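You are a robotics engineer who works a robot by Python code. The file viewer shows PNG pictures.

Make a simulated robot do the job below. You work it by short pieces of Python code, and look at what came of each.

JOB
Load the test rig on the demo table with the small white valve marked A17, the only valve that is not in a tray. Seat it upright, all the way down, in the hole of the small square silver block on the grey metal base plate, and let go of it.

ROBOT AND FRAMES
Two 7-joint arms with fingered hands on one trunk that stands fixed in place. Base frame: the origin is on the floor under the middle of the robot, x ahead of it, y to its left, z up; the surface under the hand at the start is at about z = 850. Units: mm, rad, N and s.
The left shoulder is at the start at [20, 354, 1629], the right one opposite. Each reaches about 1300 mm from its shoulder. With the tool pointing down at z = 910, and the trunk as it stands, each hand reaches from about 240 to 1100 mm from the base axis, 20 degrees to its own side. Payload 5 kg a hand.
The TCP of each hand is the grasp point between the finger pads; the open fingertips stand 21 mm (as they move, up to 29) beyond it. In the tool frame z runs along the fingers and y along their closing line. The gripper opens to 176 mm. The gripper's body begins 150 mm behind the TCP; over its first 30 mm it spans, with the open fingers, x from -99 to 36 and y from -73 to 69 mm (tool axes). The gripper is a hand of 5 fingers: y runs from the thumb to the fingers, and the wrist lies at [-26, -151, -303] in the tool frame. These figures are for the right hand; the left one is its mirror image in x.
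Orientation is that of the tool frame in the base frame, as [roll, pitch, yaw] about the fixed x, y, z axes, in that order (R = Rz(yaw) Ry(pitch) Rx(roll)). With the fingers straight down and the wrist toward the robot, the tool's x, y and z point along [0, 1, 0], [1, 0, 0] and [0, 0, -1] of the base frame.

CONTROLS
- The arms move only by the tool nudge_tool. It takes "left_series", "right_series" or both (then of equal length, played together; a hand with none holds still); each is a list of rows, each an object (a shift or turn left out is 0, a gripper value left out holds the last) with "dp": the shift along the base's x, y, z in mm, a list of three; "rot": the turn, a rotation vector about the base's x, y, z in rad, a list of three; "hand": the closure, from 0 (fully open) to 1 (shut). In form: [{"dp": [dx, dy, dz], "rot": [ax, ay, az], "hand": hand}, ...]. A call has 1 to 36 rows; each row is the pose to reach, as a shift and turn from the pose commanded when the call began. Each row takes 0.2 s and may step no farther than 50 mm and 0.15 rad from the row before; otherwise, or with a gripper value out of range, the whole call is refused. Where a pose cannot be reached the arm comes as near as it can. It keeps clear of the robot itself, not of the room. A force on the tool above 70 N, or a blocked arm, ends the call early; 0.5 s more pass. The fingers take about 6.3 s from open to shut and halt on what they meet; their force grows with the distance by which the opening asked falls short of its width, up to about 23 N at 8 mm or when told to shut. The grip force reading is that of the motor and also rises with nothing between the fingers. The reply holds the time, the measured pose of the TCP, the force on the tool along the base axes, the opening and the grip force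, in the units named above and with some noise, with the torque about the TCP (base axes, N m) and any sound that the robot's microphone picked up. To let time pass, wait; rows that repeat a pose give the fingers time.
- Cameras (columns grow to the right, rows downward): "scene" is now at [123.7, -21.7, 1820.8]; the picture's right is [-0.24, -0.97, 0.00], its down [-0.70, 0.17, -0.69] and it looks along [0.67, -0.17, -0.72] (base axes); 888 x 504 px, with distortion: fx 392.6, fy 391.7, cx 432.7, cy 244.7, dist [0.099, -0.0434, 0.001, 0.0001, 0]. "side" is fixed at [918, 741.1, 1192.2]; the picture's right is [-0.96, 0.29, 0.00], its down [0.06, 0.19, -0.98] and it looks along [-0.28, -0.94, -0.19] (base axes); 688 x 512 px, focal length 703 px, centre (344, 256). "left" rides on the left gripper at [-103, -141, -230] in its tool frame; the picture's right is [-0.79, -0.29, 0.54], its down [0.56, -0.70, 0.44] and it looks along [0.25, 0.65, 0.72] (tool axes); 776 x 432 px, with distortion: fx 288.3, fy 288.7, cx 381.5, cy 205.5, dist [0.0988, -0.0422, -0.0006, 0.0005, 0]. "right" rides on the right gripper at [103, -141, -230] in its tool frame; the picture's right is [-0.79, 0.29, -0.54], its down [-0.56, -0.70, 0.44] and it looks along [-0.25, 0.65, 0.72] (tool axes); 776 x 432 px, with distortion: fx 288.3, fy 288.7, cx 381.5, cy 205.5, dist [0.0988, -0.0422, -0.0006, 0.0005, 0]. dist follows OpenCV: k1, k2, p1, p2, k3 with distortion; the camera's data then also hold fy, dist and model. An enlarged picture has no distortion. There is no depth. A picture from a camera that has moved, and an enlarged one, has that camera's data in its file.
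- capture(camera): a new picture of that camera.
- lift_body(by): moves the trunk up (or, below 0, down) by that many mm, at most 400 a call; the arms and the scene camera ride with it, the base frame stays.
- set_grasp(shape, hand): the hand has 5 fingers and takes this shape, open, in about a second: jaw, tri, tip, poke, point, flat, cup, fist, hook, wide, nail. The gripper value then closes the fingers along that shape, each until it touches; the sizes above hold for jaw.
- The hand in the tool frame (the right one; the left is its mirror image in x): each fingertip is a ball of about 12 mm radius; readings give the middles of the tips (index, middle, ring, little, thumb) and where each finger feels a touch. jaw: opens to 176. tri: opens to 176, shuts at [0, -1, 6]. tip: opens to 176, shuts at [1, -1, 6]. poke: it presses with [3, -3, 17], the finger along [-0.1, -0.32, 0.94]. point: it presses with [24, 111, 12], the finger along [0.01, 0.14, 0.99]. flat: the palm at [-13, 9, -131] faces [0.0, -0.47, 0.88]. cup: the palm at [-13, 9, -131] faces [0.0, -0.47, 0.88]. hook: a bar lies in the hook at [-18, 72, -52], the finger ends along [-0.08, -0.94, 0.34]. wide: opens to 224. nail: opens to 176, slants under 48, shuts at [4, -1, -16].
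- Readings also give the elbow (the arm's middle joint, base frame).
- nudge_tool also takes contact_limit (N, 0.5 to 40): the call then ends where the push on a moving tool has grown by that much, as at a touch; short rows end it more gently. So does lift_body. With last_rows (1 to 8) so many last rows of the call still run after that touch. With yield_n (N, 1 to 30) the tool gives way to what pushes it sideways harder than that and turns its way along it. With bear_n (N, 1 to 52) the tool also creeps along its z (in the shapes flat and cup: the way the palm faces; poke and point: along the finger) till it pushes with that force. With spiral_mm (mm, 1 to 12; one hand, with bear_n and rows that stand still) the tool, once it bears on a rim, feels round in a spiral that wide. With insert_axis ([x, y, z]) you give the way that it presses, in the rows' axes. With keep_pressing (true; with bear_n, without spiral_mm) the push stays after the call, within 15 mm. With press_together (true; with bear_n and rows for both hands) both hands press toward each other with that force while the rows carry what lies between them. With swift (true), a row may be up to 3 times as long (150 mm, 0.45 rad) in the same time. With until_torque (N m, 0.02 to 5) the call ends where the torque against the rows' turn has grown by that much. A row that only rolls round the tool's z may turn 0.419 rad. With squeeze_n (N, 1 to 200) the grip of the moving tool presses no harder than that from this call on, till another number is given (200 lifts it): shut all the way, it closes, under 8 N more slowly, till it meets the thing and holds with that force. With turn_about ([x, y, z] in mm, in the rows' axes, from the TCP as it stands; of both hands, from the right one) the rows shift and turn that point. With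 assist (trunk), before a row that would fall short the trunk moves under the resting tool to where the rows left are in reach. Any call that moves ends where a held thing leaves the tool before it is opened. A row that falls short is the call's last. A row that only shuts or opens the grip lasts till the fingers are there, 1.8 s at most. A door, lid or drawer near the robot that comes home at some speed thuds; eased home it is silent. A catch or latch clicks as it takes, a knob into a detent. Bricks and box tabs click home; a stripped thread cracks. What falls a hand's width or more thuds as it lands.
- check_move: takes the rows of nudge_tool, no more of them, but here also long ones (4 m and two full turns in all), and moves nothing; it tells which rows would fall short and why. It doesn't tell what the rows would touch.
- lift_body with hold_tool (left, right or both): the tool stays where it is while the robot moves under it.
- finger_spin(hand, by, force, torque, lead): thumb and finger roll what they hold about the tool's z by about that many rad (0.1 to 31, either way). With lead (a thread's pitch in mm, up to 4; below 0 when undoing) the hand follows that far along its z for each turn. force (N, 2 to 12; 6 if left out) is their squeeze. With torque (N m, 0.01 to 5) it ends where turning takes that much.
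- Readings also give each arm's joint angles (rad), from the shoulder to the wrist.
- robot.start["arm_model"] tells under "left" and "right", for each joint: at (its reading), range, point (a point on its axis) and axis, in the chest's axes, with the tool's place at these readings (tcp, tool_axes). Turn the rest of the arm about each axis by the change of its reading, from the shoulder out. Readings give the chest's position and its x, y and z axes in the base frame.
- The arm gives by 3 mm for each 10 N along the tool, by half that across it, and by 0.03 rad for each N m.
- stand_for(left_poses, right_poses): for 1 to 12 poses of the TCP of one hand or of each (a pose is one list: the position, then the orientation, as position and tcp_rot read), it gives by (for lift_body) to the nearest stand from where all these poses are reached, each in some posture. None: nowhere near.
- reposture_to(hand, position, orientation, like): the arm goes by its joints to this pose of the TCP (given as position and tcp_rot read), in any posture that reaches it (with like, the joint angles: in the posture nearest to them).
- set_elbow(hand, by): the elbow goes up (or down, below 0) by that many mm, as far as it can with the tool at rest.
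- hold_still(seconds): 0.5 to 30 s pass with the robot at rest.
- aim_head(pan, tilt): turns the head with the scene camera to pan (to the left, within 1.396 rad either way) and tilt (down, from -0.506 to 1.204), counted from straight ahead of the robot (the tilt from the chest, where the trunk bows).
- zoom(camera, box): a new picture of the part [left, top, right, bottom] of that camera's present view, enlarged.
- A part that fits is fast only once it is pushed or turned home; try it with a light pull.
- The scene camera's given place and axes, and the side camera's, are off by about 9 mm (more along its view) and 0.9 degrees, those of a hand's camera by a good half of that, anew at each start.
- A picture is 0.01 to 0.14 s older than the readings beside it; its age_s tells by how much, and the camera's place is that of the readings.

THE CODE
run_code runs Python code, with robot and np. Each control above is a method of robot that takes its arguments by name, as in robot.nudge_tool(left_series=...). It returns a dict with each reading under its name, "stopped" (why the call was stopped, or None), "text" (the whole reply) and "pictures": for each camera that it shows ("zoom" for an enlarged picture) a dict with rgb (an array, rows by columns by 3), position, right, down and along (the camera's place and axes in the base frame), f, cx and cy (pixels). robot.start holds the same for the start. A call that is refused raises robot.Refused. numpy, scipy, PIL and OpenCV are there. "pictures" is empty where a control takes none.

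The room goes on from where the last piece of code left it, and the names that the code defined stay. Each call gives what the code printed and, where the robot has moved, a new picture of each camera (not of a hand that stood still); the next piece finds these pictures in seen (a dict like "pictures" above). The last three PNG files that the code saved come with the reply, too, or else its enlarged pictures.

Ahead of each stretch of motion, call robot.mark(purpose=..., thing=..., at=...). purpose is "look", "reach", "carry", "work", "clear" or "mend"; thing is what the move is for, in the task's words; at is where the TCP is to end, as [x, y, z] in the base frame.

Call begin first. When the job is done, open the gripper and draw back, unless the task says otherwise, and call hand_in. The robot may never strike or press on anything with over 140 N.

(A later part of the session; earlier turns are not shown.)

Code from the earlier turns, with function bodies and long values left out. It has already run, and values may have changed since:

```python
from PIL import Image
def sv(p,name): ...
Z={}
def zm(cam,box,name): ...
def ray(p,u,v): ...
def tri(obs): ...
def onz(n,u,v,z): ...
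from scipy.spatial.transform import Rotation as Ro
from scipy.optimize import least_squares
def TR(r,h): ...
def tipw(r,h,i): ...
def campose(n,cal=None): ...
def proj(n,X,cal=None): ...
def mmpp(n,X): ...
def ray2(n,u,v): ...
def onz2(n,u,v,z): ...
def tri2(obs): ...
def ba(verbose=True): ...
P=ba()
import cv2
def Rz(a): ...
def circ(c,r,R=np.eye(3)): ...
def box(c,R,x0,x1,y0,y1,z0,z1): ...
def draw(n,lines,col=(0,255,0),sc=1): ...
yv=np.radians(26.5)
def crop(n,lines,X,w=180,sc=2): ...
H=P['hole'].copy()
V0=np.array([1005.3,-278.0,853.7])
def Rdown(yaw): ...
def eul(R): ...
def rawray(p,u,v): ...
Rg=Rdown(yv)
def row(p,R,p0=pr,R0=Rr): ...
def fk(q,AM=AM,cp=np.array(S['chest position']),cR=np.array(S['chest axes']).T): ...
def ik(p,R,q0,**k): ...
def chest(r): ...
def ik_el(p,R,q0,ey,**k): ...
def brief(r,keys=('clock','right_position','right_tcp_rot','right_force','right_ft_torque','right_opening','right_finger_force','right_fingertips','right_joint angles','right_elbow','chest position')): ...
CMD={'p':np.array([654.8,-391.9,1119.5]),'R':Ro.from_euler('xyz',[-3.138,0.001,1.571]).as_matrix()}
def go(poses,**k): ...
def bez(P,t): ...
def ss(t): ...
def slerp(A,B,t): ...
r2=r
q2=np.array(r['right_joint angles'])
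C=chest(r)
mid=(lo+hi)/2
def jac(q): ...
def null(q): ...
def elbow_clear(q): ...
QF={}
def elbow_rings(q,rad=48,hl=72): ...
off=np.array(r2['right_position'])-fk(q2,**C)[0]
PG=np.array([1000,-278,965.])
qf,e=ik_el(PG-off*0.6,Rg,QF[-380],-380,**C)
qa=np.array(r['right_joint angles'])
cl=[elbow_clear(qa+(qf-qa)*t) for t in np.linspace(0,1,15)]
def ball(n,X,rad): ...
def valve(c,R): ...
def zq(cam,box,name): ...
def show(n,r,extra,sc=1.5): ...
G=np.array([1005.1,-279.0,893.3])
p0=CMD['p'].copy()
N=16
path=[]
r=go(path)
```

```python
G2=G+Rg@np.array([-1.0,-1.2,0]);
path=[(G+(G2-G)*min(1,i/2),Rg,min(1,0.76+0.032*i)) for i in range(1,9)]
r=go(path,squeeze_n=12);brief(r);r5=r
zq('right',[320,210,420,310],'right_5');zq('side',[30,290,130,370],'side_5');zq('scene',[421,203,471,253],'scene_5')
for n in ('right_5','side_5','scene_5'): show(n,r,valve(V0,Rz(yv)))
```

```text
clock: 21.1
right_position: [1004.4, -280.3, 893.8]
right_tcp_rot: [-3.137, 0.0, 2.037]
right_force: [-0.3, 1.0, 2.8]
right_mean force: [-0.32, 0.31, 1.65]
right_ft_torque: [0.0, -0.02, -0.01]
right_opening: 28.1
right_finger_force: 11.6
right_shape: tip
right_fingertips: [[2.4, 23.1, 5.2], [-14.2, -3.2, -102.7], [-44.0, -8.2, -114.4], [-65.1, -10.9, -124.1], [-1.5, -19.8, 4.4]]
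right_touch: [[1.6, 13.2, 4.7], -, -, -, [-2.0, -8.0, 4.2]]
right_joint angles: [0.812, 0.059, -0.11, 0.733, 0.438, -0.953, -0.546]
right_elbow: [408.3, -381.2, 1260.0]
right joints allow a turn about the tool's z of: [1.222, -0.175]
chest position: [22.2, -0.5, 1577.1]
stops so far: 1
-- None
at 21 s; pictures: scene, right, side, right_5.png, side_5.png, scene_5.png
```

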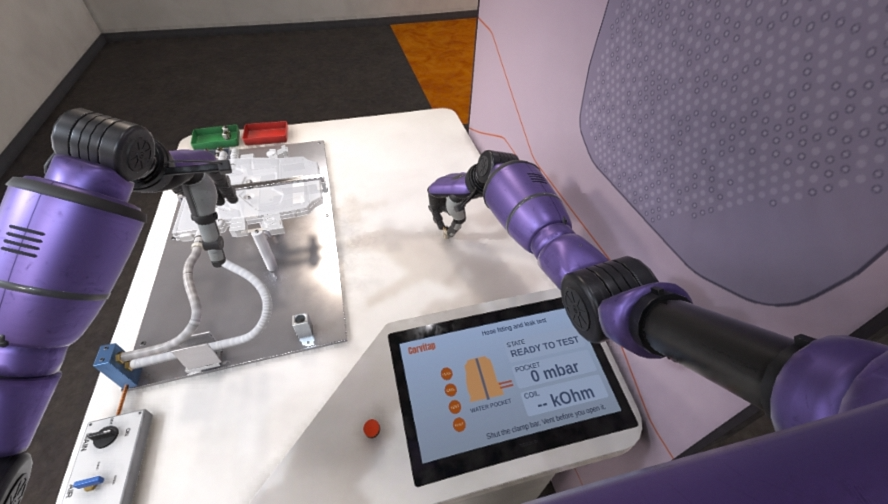

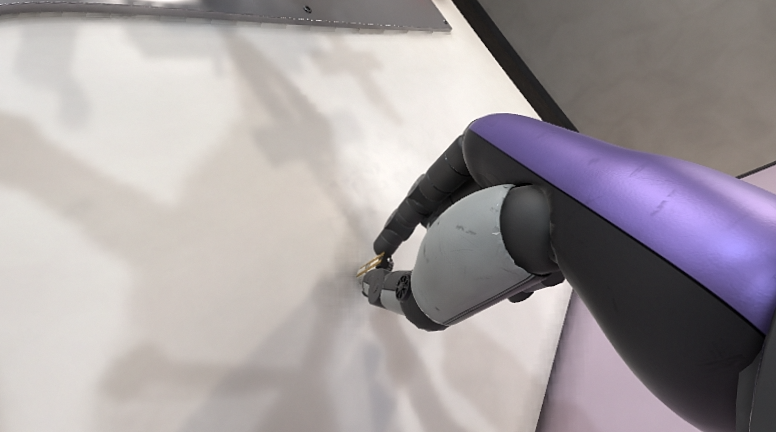

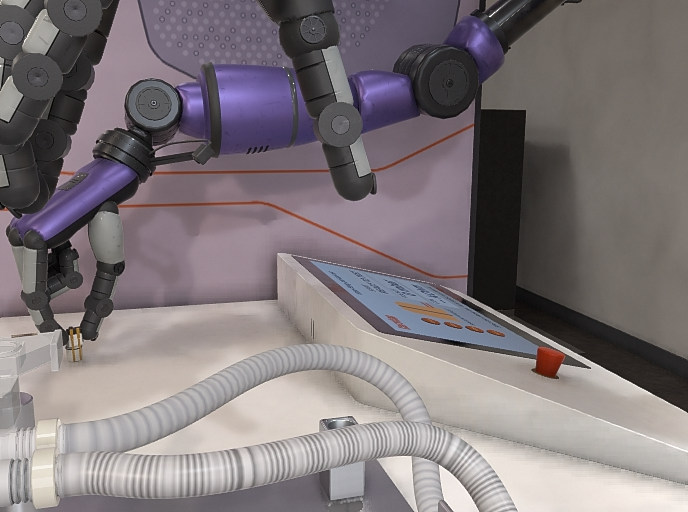

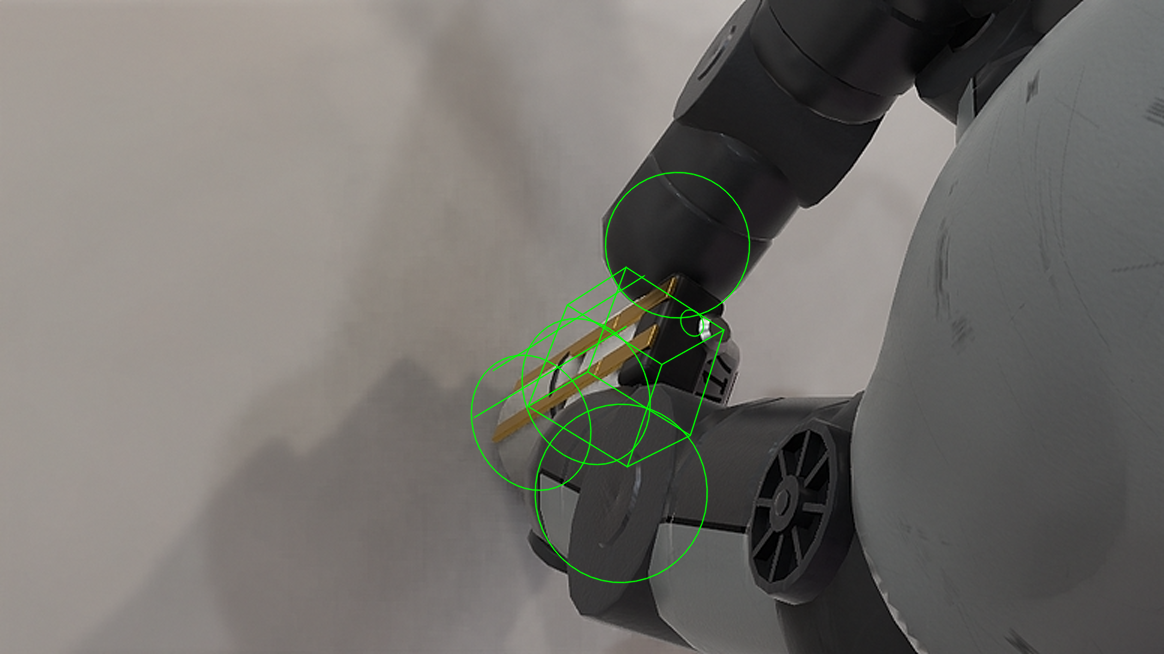

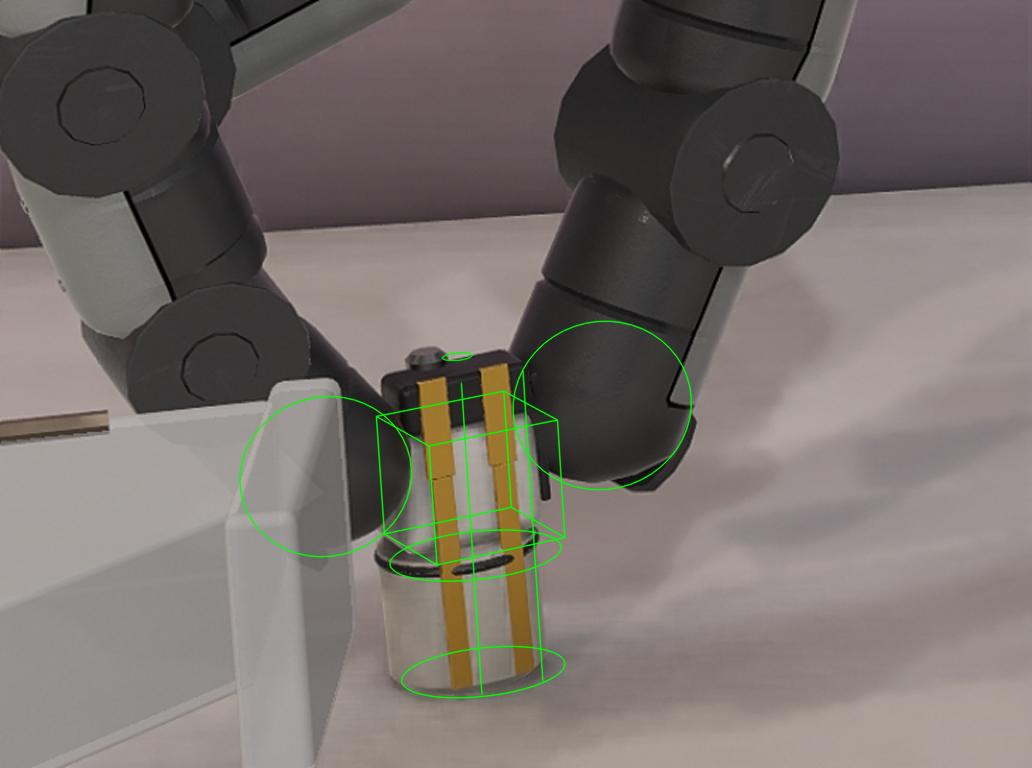

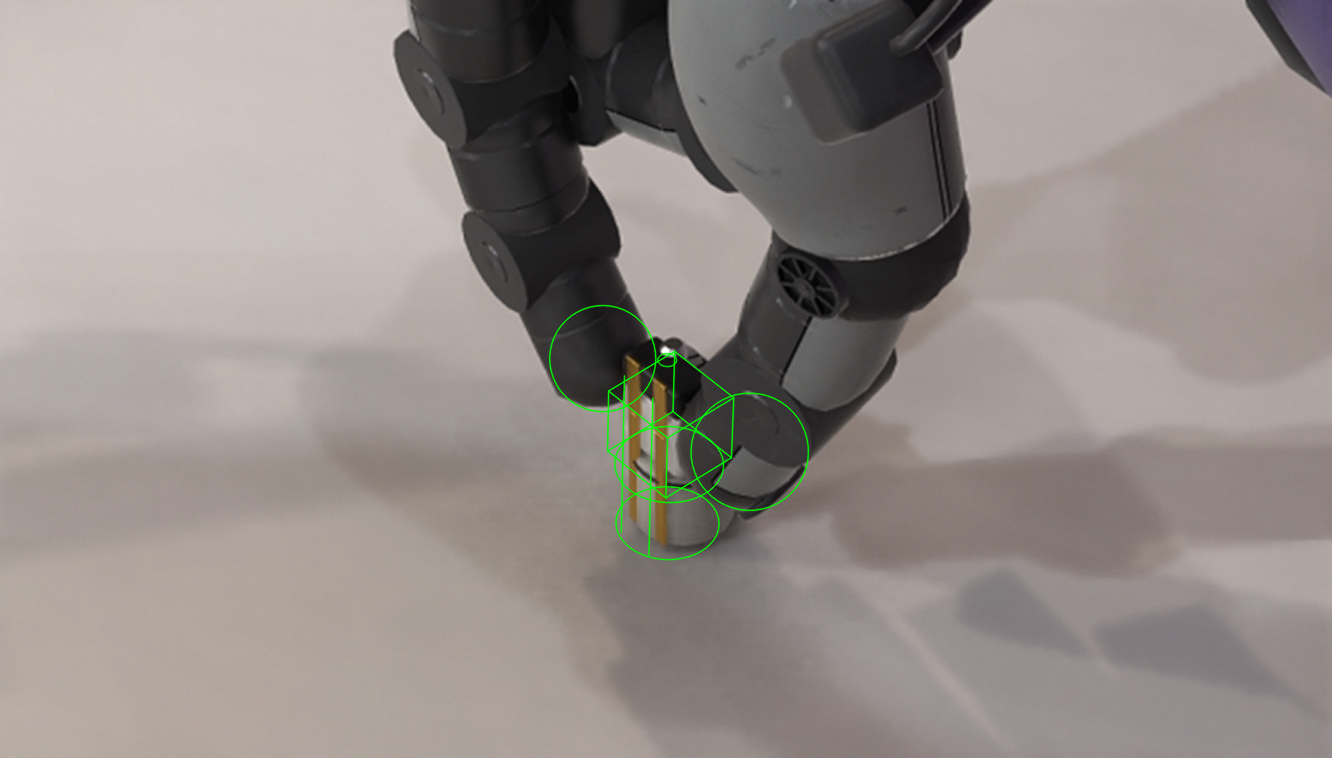

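```python
HP=np.array([747.7-3.0,175.1+1.0,980.])   # valve foot about 17 mm over the block
N=22;p0=CMD['p'].copy();path=[]
for i in range(1,N+1):
    t=i/N
    s=ss((t-0.08)/0.92)
    xy=bez([p0[:2],[960,-80],[760,40],HP[:2]],s)
    z=p0[2]+(995-p0[2])*ss(t/0.42)+(HP[2]-995)*ss((t-0.7)/0.3)
    path.append((np.array([xy[0],xy[1],z]),slerp(Rg,Rdown(np.radians(2)),ss((t-0.12)/0.7)),None))
q=np.array(r['right_joint angles']);o=np.array(r['right_position'])-fk(q,**C)[0]
for p,R,h in path:
    for k in range(3):
        n=null(q);q=q+0.1*n*(n@(mid-q));q,e=ik(p-o,R,q,**C)
    print(np.round(p),np.round(q,2),np.round(fk(q,**C)[2][3]),elbow_clear(q))
print(robot.check_move(right_series=[row(p,R,CMD['p'],CMD['R']) for p,R,h in path]+[row(HP-[0,0,36],path[-1][1],CMD['p'],CMD['R'])])['text'])
```

```text
[1004. -280.  897.] [ 0.82  0.08 -0.16  0.72  0.47 -0.96 -0.52] [ 410. -387. 1266.] 79
[1004. -280.  906.] [ 0.82  0.09 -0.2   0.75  0.49 -0.97 -0.49] [ 409. -393. 1266.] 71
[1003. -274.  919.] [ 0.82  0.1  -0.23  0.79  0.5  -0.99 -0.45] [ 407. -398. 1264.] 65
[ 999. -260.  934.] [ 0.81  0.11 -0.27  0.85  0.5  -1.02 -0.38] [ 403. -400. 1260.] 62
[ 993. -240.  950.] [ 0.8   0.11 -0.31  0.93  0.48 -1.05 -0.29] [ 399. -400. 1254.] 62
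[ 984. -215.  966.] [ 0.78  0.11 -0.36  1.01  0.44 -1.09 -0.19] [ 393. -397. 1248.] 64
[ 971. -187.  980.] [ 0.76  0.1  -0.4   1.08  0.4  -1.13 -0.08] [ 387. -392. 1240.] 68
[ 954. -155.  990.] [ 0.74  0.09 -0.44  1.16  0.34 -1.17  0.03] [ 379. -383. 1231.] 76
[ 934. -123.  995.] [ 0.71  0.07 -0.47  1.23  0.28 -1.21  0.14] [ 369. -372. 1221.] 87
[911. -90. 995.] [ 0.68  0.04 -0.51  1.29  0.21 -1.24  0.24] [ 358. -357. 1209.] 102
[886. -57. 995.] [ 0.65  0.01 -0.54  1.34  0.13 -1.28  0.33] [ 345. -339. 1198.] 119
[861. -24. 995.] [ 0.61 -0.03 -0.56  1.39  0.05 -1.33  0.41] [ 331. -319. 1188.] 140
[836.   7. 995.] [ 0.58 -0.08 -0.59  1.42 -0.03 -1.36  0.47] [ 317. -297. 1180.] 162
[813.  37. 995.] [ 0.55 -0.12 -0.61  1.44 -0.1  -1.4   0.53] [ 303. -273. 1174.] 186
[792.  65. 995.] [ 0.53 -0.17 -0.63  1.45 -0.17 -1.42  0.57] [ 290. -249. 1170.] 209
[776.  91. 995.] [ 0.51 -0.22 -0.64  1.44 -0.23 -1.44  0.61] [ 279. -227. 1169.] 232
[763. 114. 993.] [ 0.49 -0.26 -0.65  1.42 -0.28 -1.44  0.63] [ 269. -207. 1170.] 252
[755. 135. 990.] [ 0.48 -0.29 -0.65  1.4  -0.32 -1.44  0.65] [ 262. -190. 1172.] 269
[749. 152. 986.] [ 0.47 -0.32 -0.66  1.37 -0.35 -1.42  0.66] [ 257. -176. 1175.] 283
[746. 165. 983.] [ 0.47 -0.34 -0.65  1.35 -0.37 -1.41  0.66] [ 254. -165. 1178.] 294
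[745. 173. 981.] [ 0.47 -0.36 -0.65  1.33 -0.38 -1.4   0.67] [ 251. -158. 1180.] 302
[745. 176. 980.] [ 0.46 -0.37 -0.64  1.32 -0.39 -1.4   0.66] [ 250. -154. 1181.] 305
every row is in reach
right fingertips at the last pose, as now bent (base frame): [[768.0, 179.0, 939.0], [741.0, 161.0, 1047.0], [738.0, 132.0, 1059.0], [737.0, 111.0, 1068.0], [725.0, 173.0, 940.0]]
at 21 s; pictures: scene, side
```

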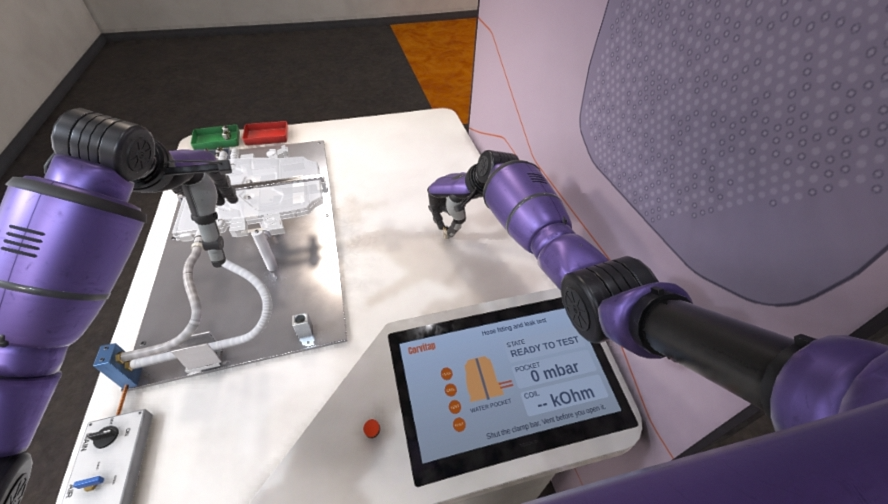

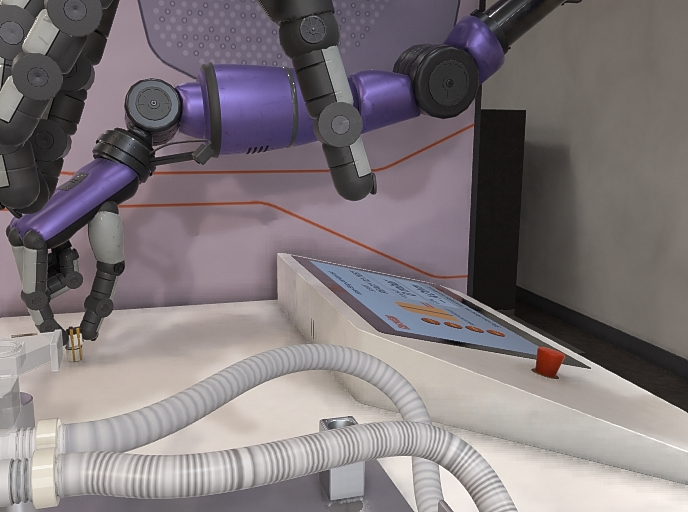

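```python
HP[2]=974
path=[(np.array([p[0],p[1],p0[2]+(995-p0[2])*ss((i+1)/N/0.42)+(HP[2]-995)*ss(((i+1)/N-0.7)/0.3)]),R,h) for i,(p,R,h) in enumerate(path)]
robot.mark(purpose='carry',thing='small white valve A17',at=[745,176,946])
r=go(path);brief(r);r6=r
zq('right',[330,235,410,315],'right_6');zq('side',[295,345,385,435],'side_6');zq('scene',[268,285,324,341],'scene_6')
for n in ('right_6','side_6','scene_6'): show(n,r,[circ(H,12.3)])
```

```text
clock: 26.1
right_position: [745.4, 175.9, 973.7]
right_tcp_rot: [-3.141, -0.001, 1.606]
right_force: [0.3, -0.4, 0.3]
right_ft_torque: [0.01, -0.06, -0.03]
right_opening: 24.3
right_finger_force: 12.4
right_shape: tip
right_fingertips: [[1.6, 22.1, 6.2], [-14.2, -3.2, -102.7], [-44.0, -8.2, -114.4], [-65.1, -10.9, -124.1], [-4.3, -18.8, 4.4]]
right_touch: [[1.3, 13.1, 5.0], -, -, -, [-3.8, -8.2, 3.6]]
right_joint angles: [0.899, -0.061, -1.323, 1.325, 0.223, -1.426, 1.26]
right_elbow: [413.0, -287.2, 1277.7]
right joints allow a turn about the tool's z of: [0.524, -1.92]
chest position: [22.2, -0.7, 1577.3]
stops so far: 1
-- None
at 26 s; pictures: scene, right, side, right_6.png, side_6.png, scene_6.png
```

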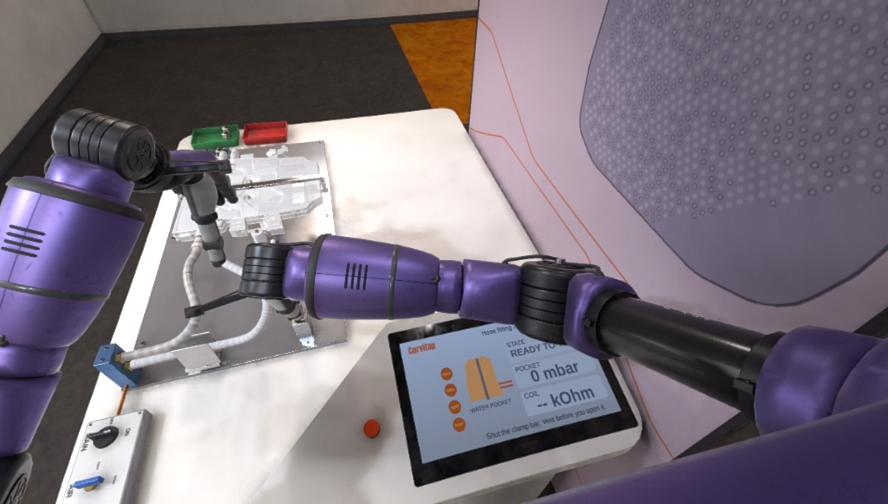

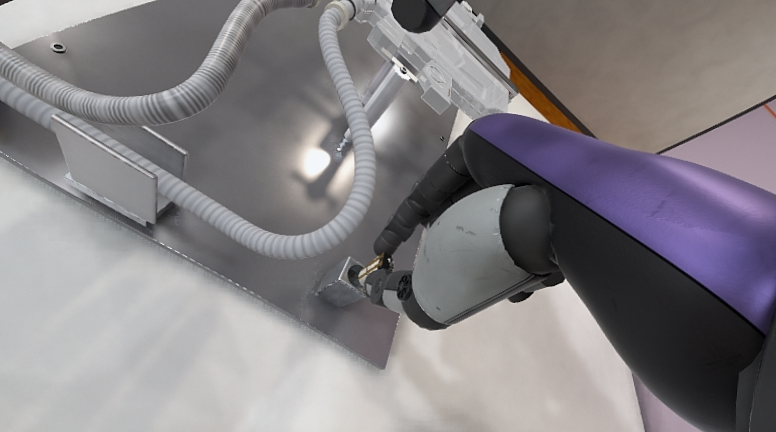

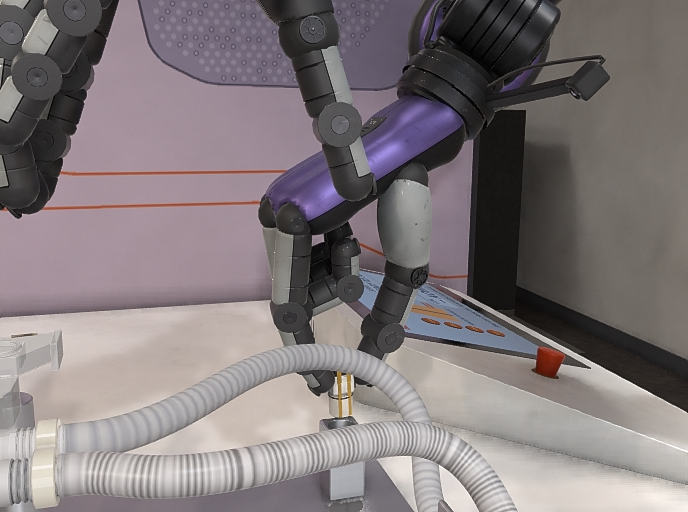

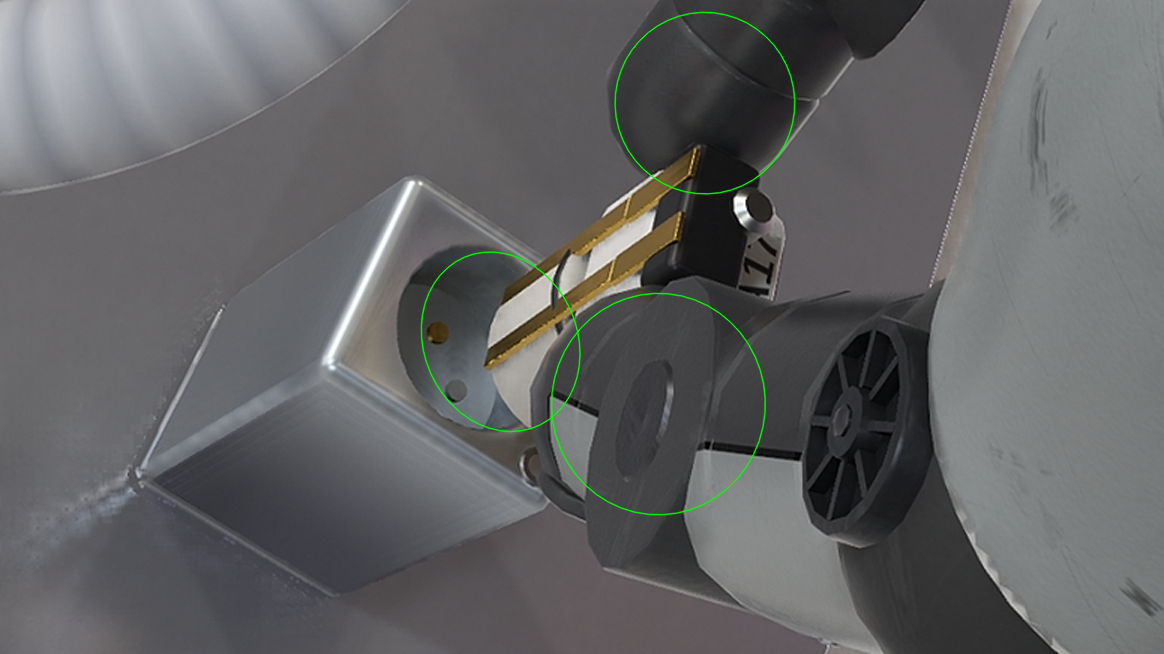

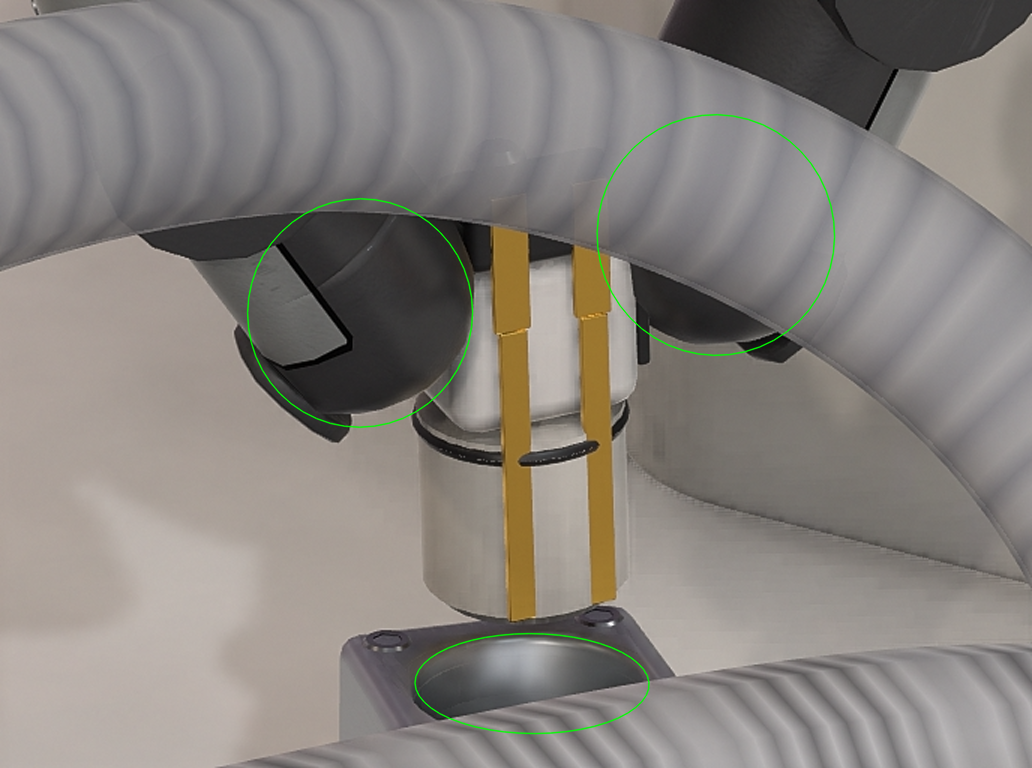

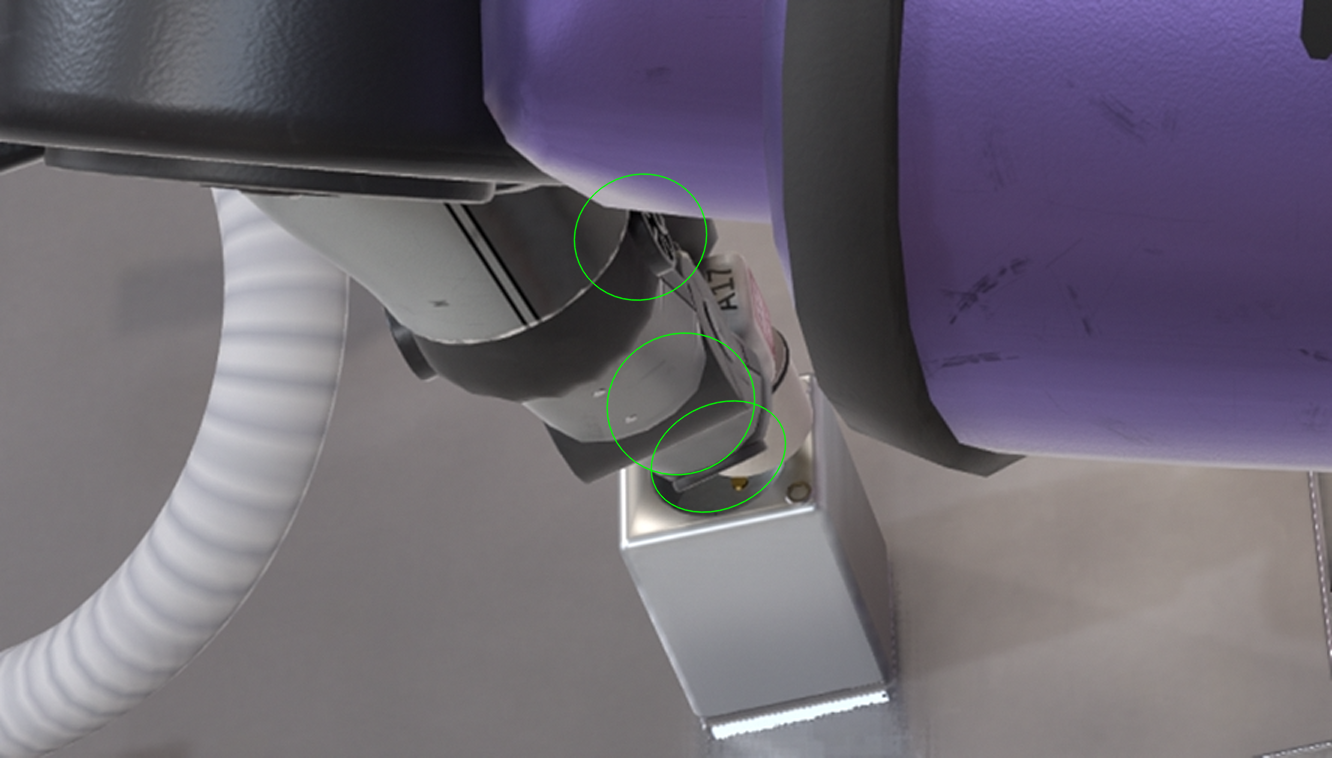

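```python
zq('right',[335,248,399,296],'right_7');zq('side',[310,362,374,432],'side_7');zq('scene',[288,298,318,328],'scene_7')
for n in ('right_7','side_7','scene_7'):
    im=cv2.resize(Z[n]['rgb'],None,fx=2,fy=2,interpolation=cv2.INTER_CUBIC).astype(float)/255
    Image.fromarray((np.clip(im,0,1)**0.8*255).astype(np.uint8)).save(n+'.png')
```

```text
at 26 s; pictures: right_7.png, side_7.png, scene_7.png
```

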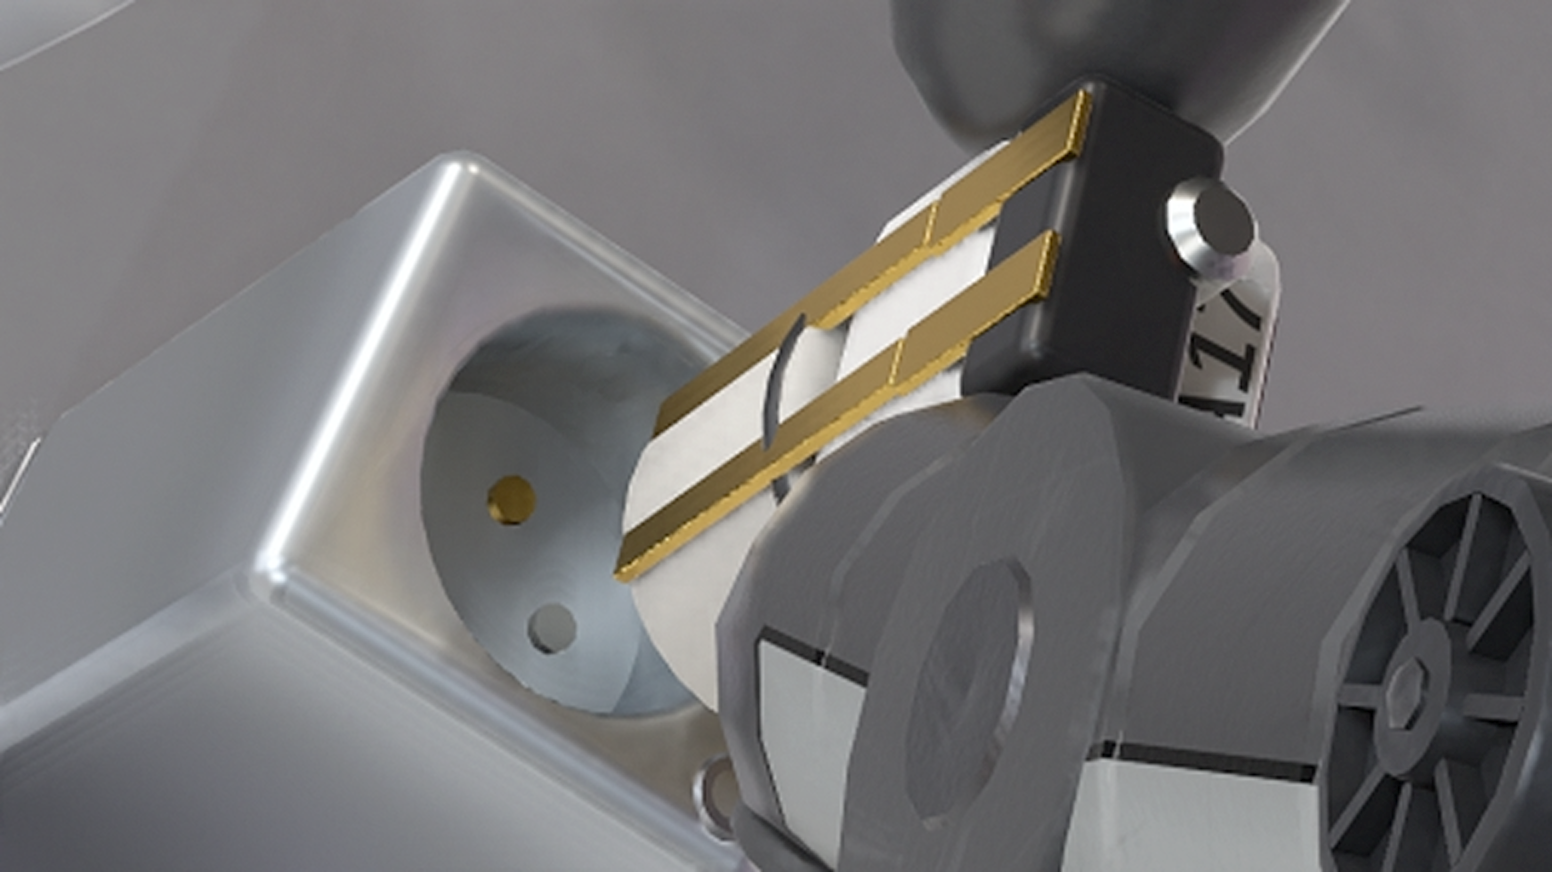

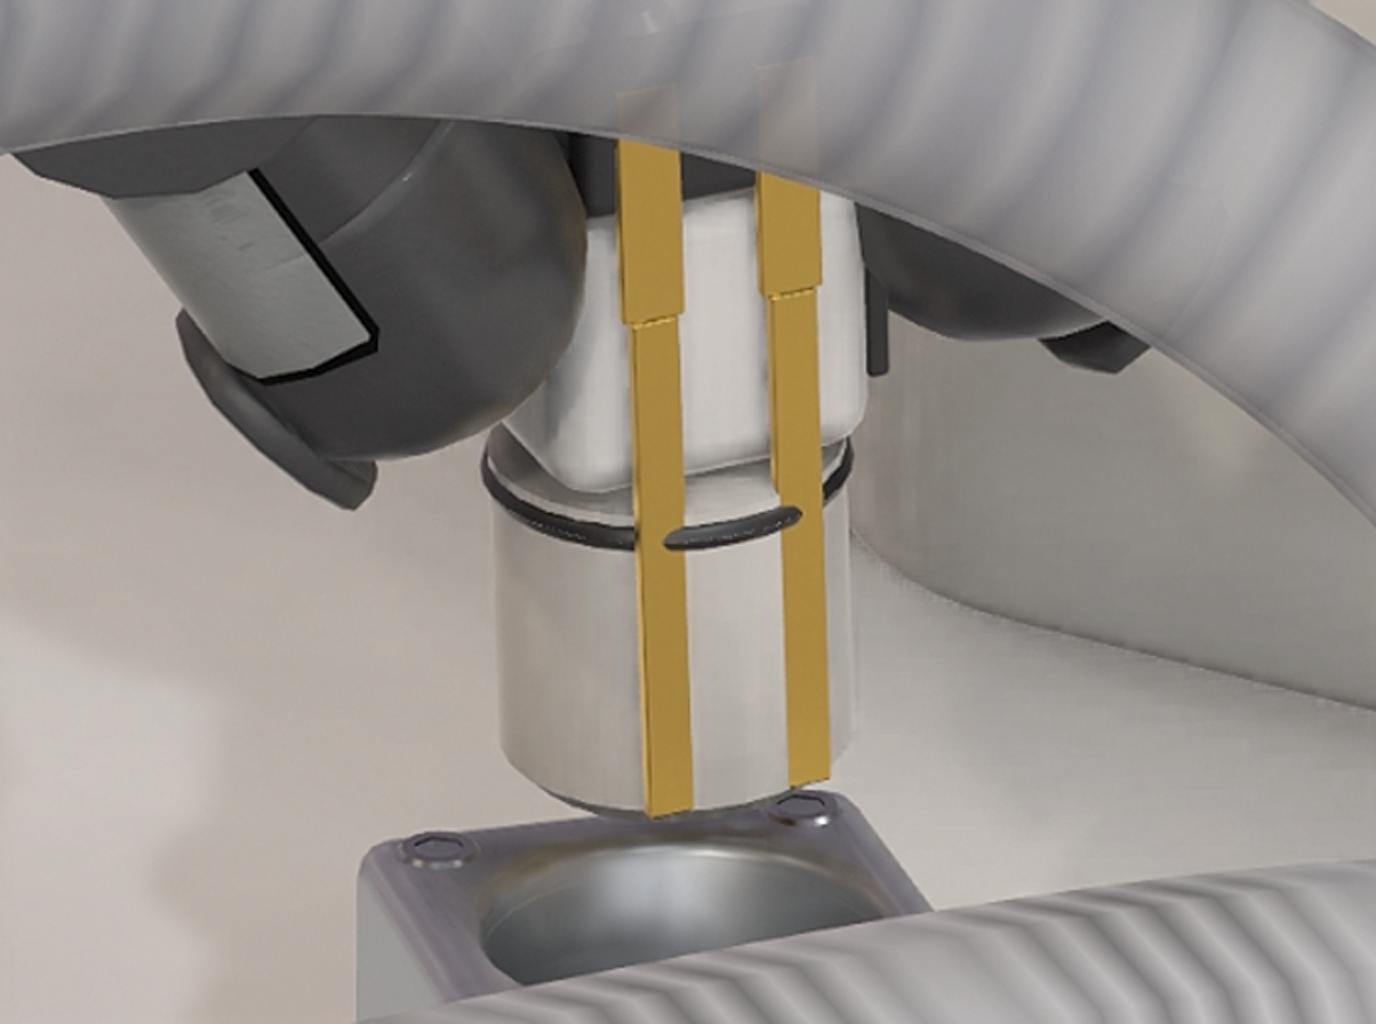

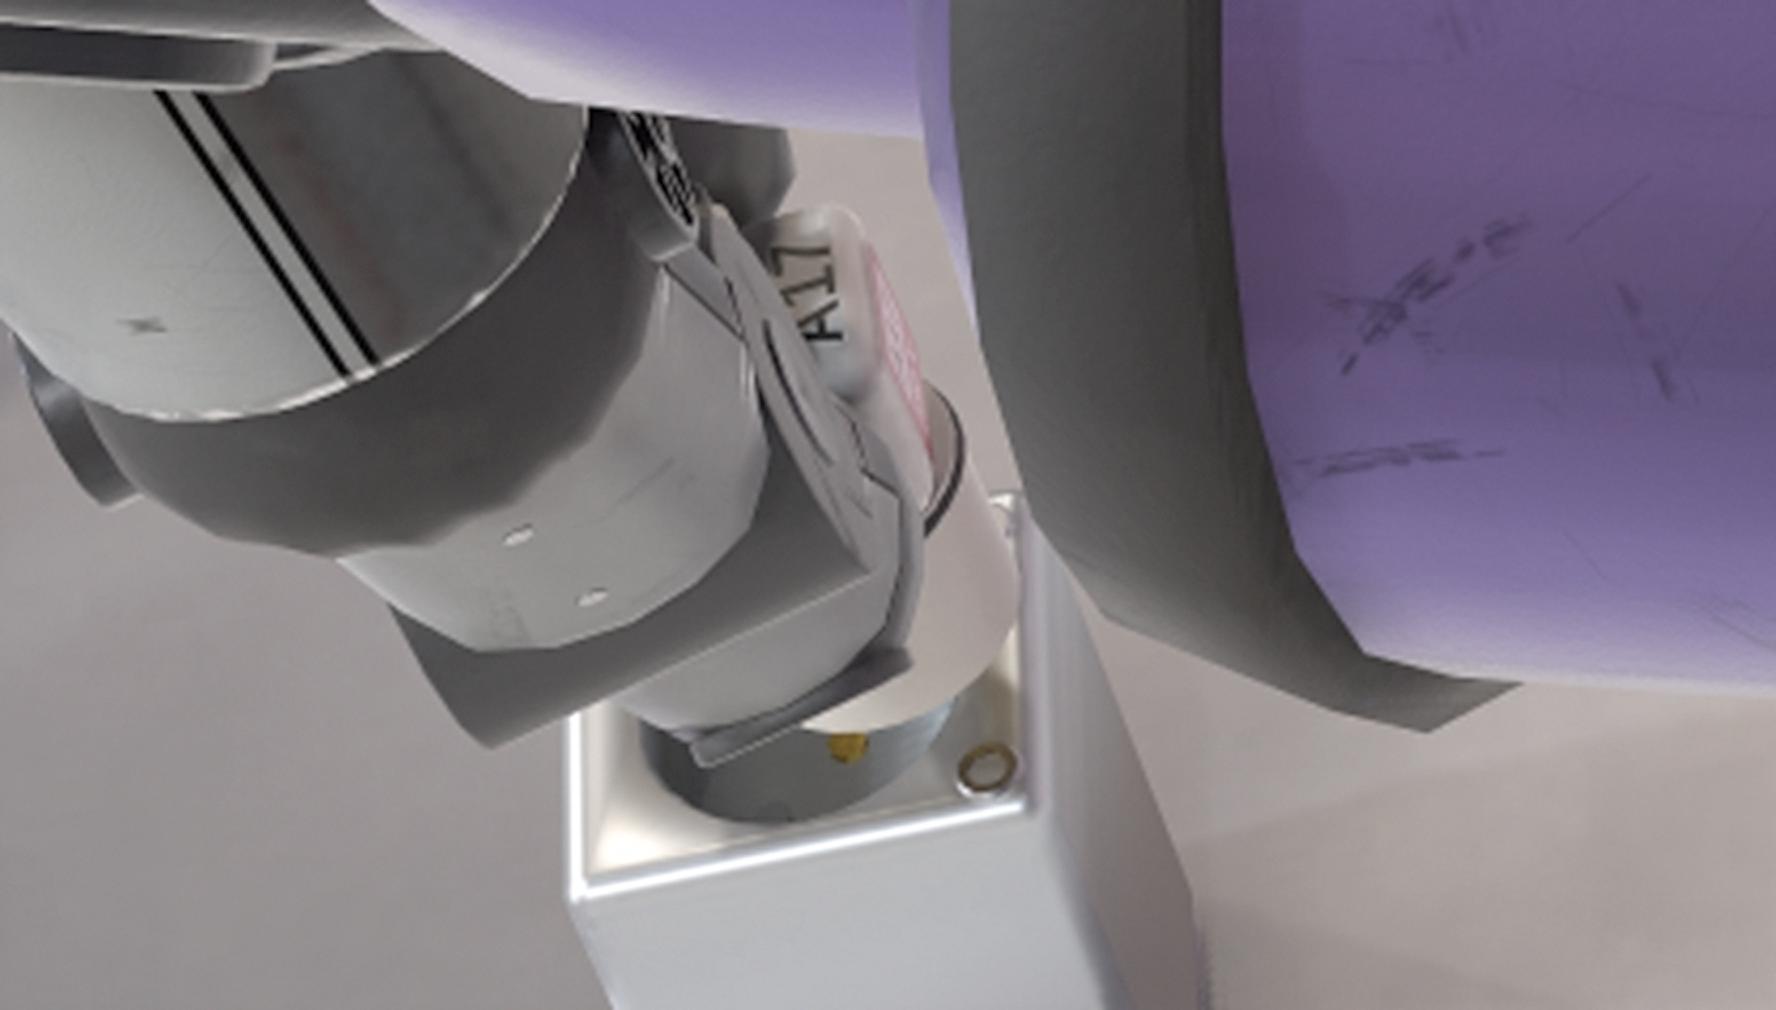

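```python
print('m1',tri2([('side_v',320,214),('left_v',484,208),('right_3',577/1.5,219/1.5)]),'m2',tri2([('side_v',374,204),('left_v',561,209),('right_3',536/1.5,312/1.5)]))
gp=onz2('left_b',412,200,906.3);print('grey pin',gp, 'pins mid',(onz2('left_b',353,179,906.3)+onz2('left_b',405,251,906.3))/2)
OB={'right_7':dict(blk=[(P['pin'],512,498),(gp,553,627),(P['sc2'],728,793)],
   rim=[(421,480),(440,400),(480,340),(540,311),(600,305),(660,322),(710,352),(432,560),(465,635),(520,690),(600,716),(680,712)],
   v=dict(s1=(1078,122),s2=(1045,264),m1=(929,227),m2=(896,362),b1=(657,422),b2=(621,553),knob=(1225,220)),
   bot=[(624,510),(640,460),(635,600),(665,665),(710,708)],sil=[]),
 'side_7':dict(blk=[(P['sc1'],437,846),(P['sc2'],802,804)],rim=[(480,935),(700,838),(870,895)],
   v=dict(s1=(647,90),s2=(786,62),m1=(654,320),m2=(793,292),b1=(670,813),b2=(810,782)),
   bot=[(520,772),(560,795),(620,809),(740,803)],sil=[(494,520),(501,735),(849,500),(854,725)]),
 'scene_7':dict(blk=[(P['sc2'],987,766),(P['pin'],848,744)],rim=[(643,740),(660,785),(710,815),(770,823),(850,805),(910,765),(950,710)],v={},
   bot=[(810,724),(870,731),(930,712),(980,672),(1010,620)],sil=[(975,470),(1010,550)])}
def fitv(OB,c0):
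    names=list(OB)
    def res(x):
        c=x[:3];R=Ro.from_rotvec(x[3:6]).as_matrix();a,ys,hm,ht,rad,hr,hx,hy,hz=x[6:15];r=[]
        M=dict(s1=[a,ys,ht],s2=[-a,ys,ht],m1=[a,ys,hm],m2=[-a,ys,hm],b1=[a,ys,0],b2=[-a,ys,0],knob=[1.8,ys-9.3,ht+1.3])
        r+=[(a-4.55)/.1,(ys-10.2)/.5,(hm-32.4)/.3,(ht-47.5)/.2,(rad-11.1)/.3,(hr-12.3)/.4,hx/.4,hy/.4,(hz+.3)/.4]
        Hc=H+[hx,hy,hz]
        for i,n in enumerate(names):
            s=x[15+2*i:17+2*i];o=OB[n];k=mmpp(n,H)
            for X,u,v in o['blk']: r+=list((proj(n,X)+s-[u/2,v/2])*k/.3)
            for key,(u,v) in o['v'].items(): r+=list((proj(n,c+R@M[key])+s-[u/2,v/2])*k/(.5 if key=='knob' else .25))
            for u,v in o['rim']: r.append((np.linalg.norm(onz2(n,u/2-s[0],v/2-s[1],Hc[2])-Hc)-hr)/.4)
            for u,v in o['bot']:
                oo,d=ray2(n,u/2-s[0],v/2-s[1]);oo=(oo-c)@R;d=d@R;X=oo-d*oo[2]/d[2];r.append((np.linalg.norm(X)-rad)/.4)
            for u,v in o['sil']:
                oo,d=ray2(n,u/2-s[0],v/2-s[1]);m=np.cross(d,R[:,2]);r.append((abs((oo-c)@m)/np.linalg.norm(m)-rad)/.25)
        return np.array(r)
    s=least_squares(res,np.concatenate([c0,[0,0,0,4.55,10.2,32.4,47.5,11.1,12.3,0,0,0],np.zeros(2*len(names))]))
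    sd=np.sqrt(np.diag(np.linalg.inv(s.jac.T@s.jac)));x=s.x
    print('cost',s.cost,len(s.fun),'foot',np.round(x[:3],2),np.round(sd[:3],2),'rot deg',np.round(np.degrees(x[3:6]),2),np.round(np.degrees(sd[3:6]),2));print(np.round(x[6:],2))
    return x[:3],Ro.from_rotvec(x[3:6]).as_matrix(),H+x[12:15],x
cv,Rv,Hc,xx=fitv(OB,[747,170,933])
print('hole',Hc,'axis',Rv[:,2],'foot in tool',(cv-TR(r,'right')[0])@TR(r,'right')[1])
```

```text
m1 (array([1004.5, -267.4,  886.1]), [0.2, 0.2, 0.1]) m2 (array([ 996.5, -271.4,  886. ]), [0.1, 0.2, 0.2])
grey pin [748.20651578 169.35429561 906.3       ] pins mid [748.13829592 175.32816168 906.3       ]
cost 11.080610886931291 91 foot [746.31 166.82 932.19] [0.17 0.18 0.2 ] rot deg [-1.89  3.05  5.56] [0.26 0.2  0.65]
[ 4.540e+00  1.027e+01  3.231e+01  4.742e+01  1.095e+01  1.285e+01
  3.200e-01 -3.000e-02 -3.000e-01 -2.266e+01 -2.030e+00  3.100e+00
  4.900e-01  1.610e+00  2.060e+00]
hole [748.04717575 175.09741059 922.96321225] axis [0.051581   0.03556578 0.99803531] foot in tool [-9.14940942  0.61819969 41.50462285]
at 26 s; pictures: none, as the robot has not moved
```

```python
ax=Rv[:,2];rc=np.cross(ax,[0,0,1]);rc=rc/np.linalg.norm(rc)*np.arccos(ax[2])
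pm,Rm=TR(r,'right');lever=cv-pm
tgt=Hc+[0,0,3.0];p0,R0=CMD['p'].copy(),CMD['R'].copy();path=[]
for i in range(1,6):
    t=ss(i/5);dR=Ro.from_rotvec(rc*t).as_matrix()
    path.append((p0+lever+(tgt-cv)*np.array([t,t,t*t])-dR@lever,dR@R0,None))
print(path[-1][0])
r=go(path);brief(r);r8=r
def snap(k):
    zq('right',[335,248,399,296],f'right_{k}');zq('side',[310,362,374,432],f'side_{k}');zq('scene',[288,298,318,328],f'scene_{k}')
    for n in (f'right_{k}',f'side_{k}',f'scene_{k}'):
        im=cv2.resize(Z[n]['rgb'],None,fx=2,fy=2,interpolation=cv2.INTER_CUBIC).astype(float)/255
        Image.fromarray((np.clip(im,0,1)**0.8*255).astype(np.uint8)).save(n+'.png')
snap(8)
```

```text
[744.28491601 182.89738278 967.97161152]
clock: 27.5
right_position: [744.4, 182.9, 968.9]
right_tcp_rot: [3.093, -0.037, 1.602]
right_force: [0.1, -0.4, -0.1]
right_ft_torque: [0.03, 0.01, 0.01]
right_opening: 23.2
right_finger_force: 11.9
right_shape: tip
right_fingertips: [[2.2, 22.1, 6.5], [-14.2, -3.2, -102.7], [-44.0, -8.2, -114.4], [-65.1, -10.9, -124.1], [-4.6, -18.7, 3.9]]
right_touch: [[0.9, 14.0, 5.3], -, -, -, [-4.5, -7.9, 4.0]]
right_joint angles: [0.988, -0.03, -1.484, 1.347, 0.283, -1.361, 1.433]
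right_elbow: [439.8, -303.3, 1305.2]
right joints allow a turn about the tool's z of: [0.698, -2.094]
chest position: [22.8, 0.1, 1579.1]
stops so far: 1
-- None
at 28 s; pictures: scene, right, side, right_8.png, side_8.png, scene_8.png
```

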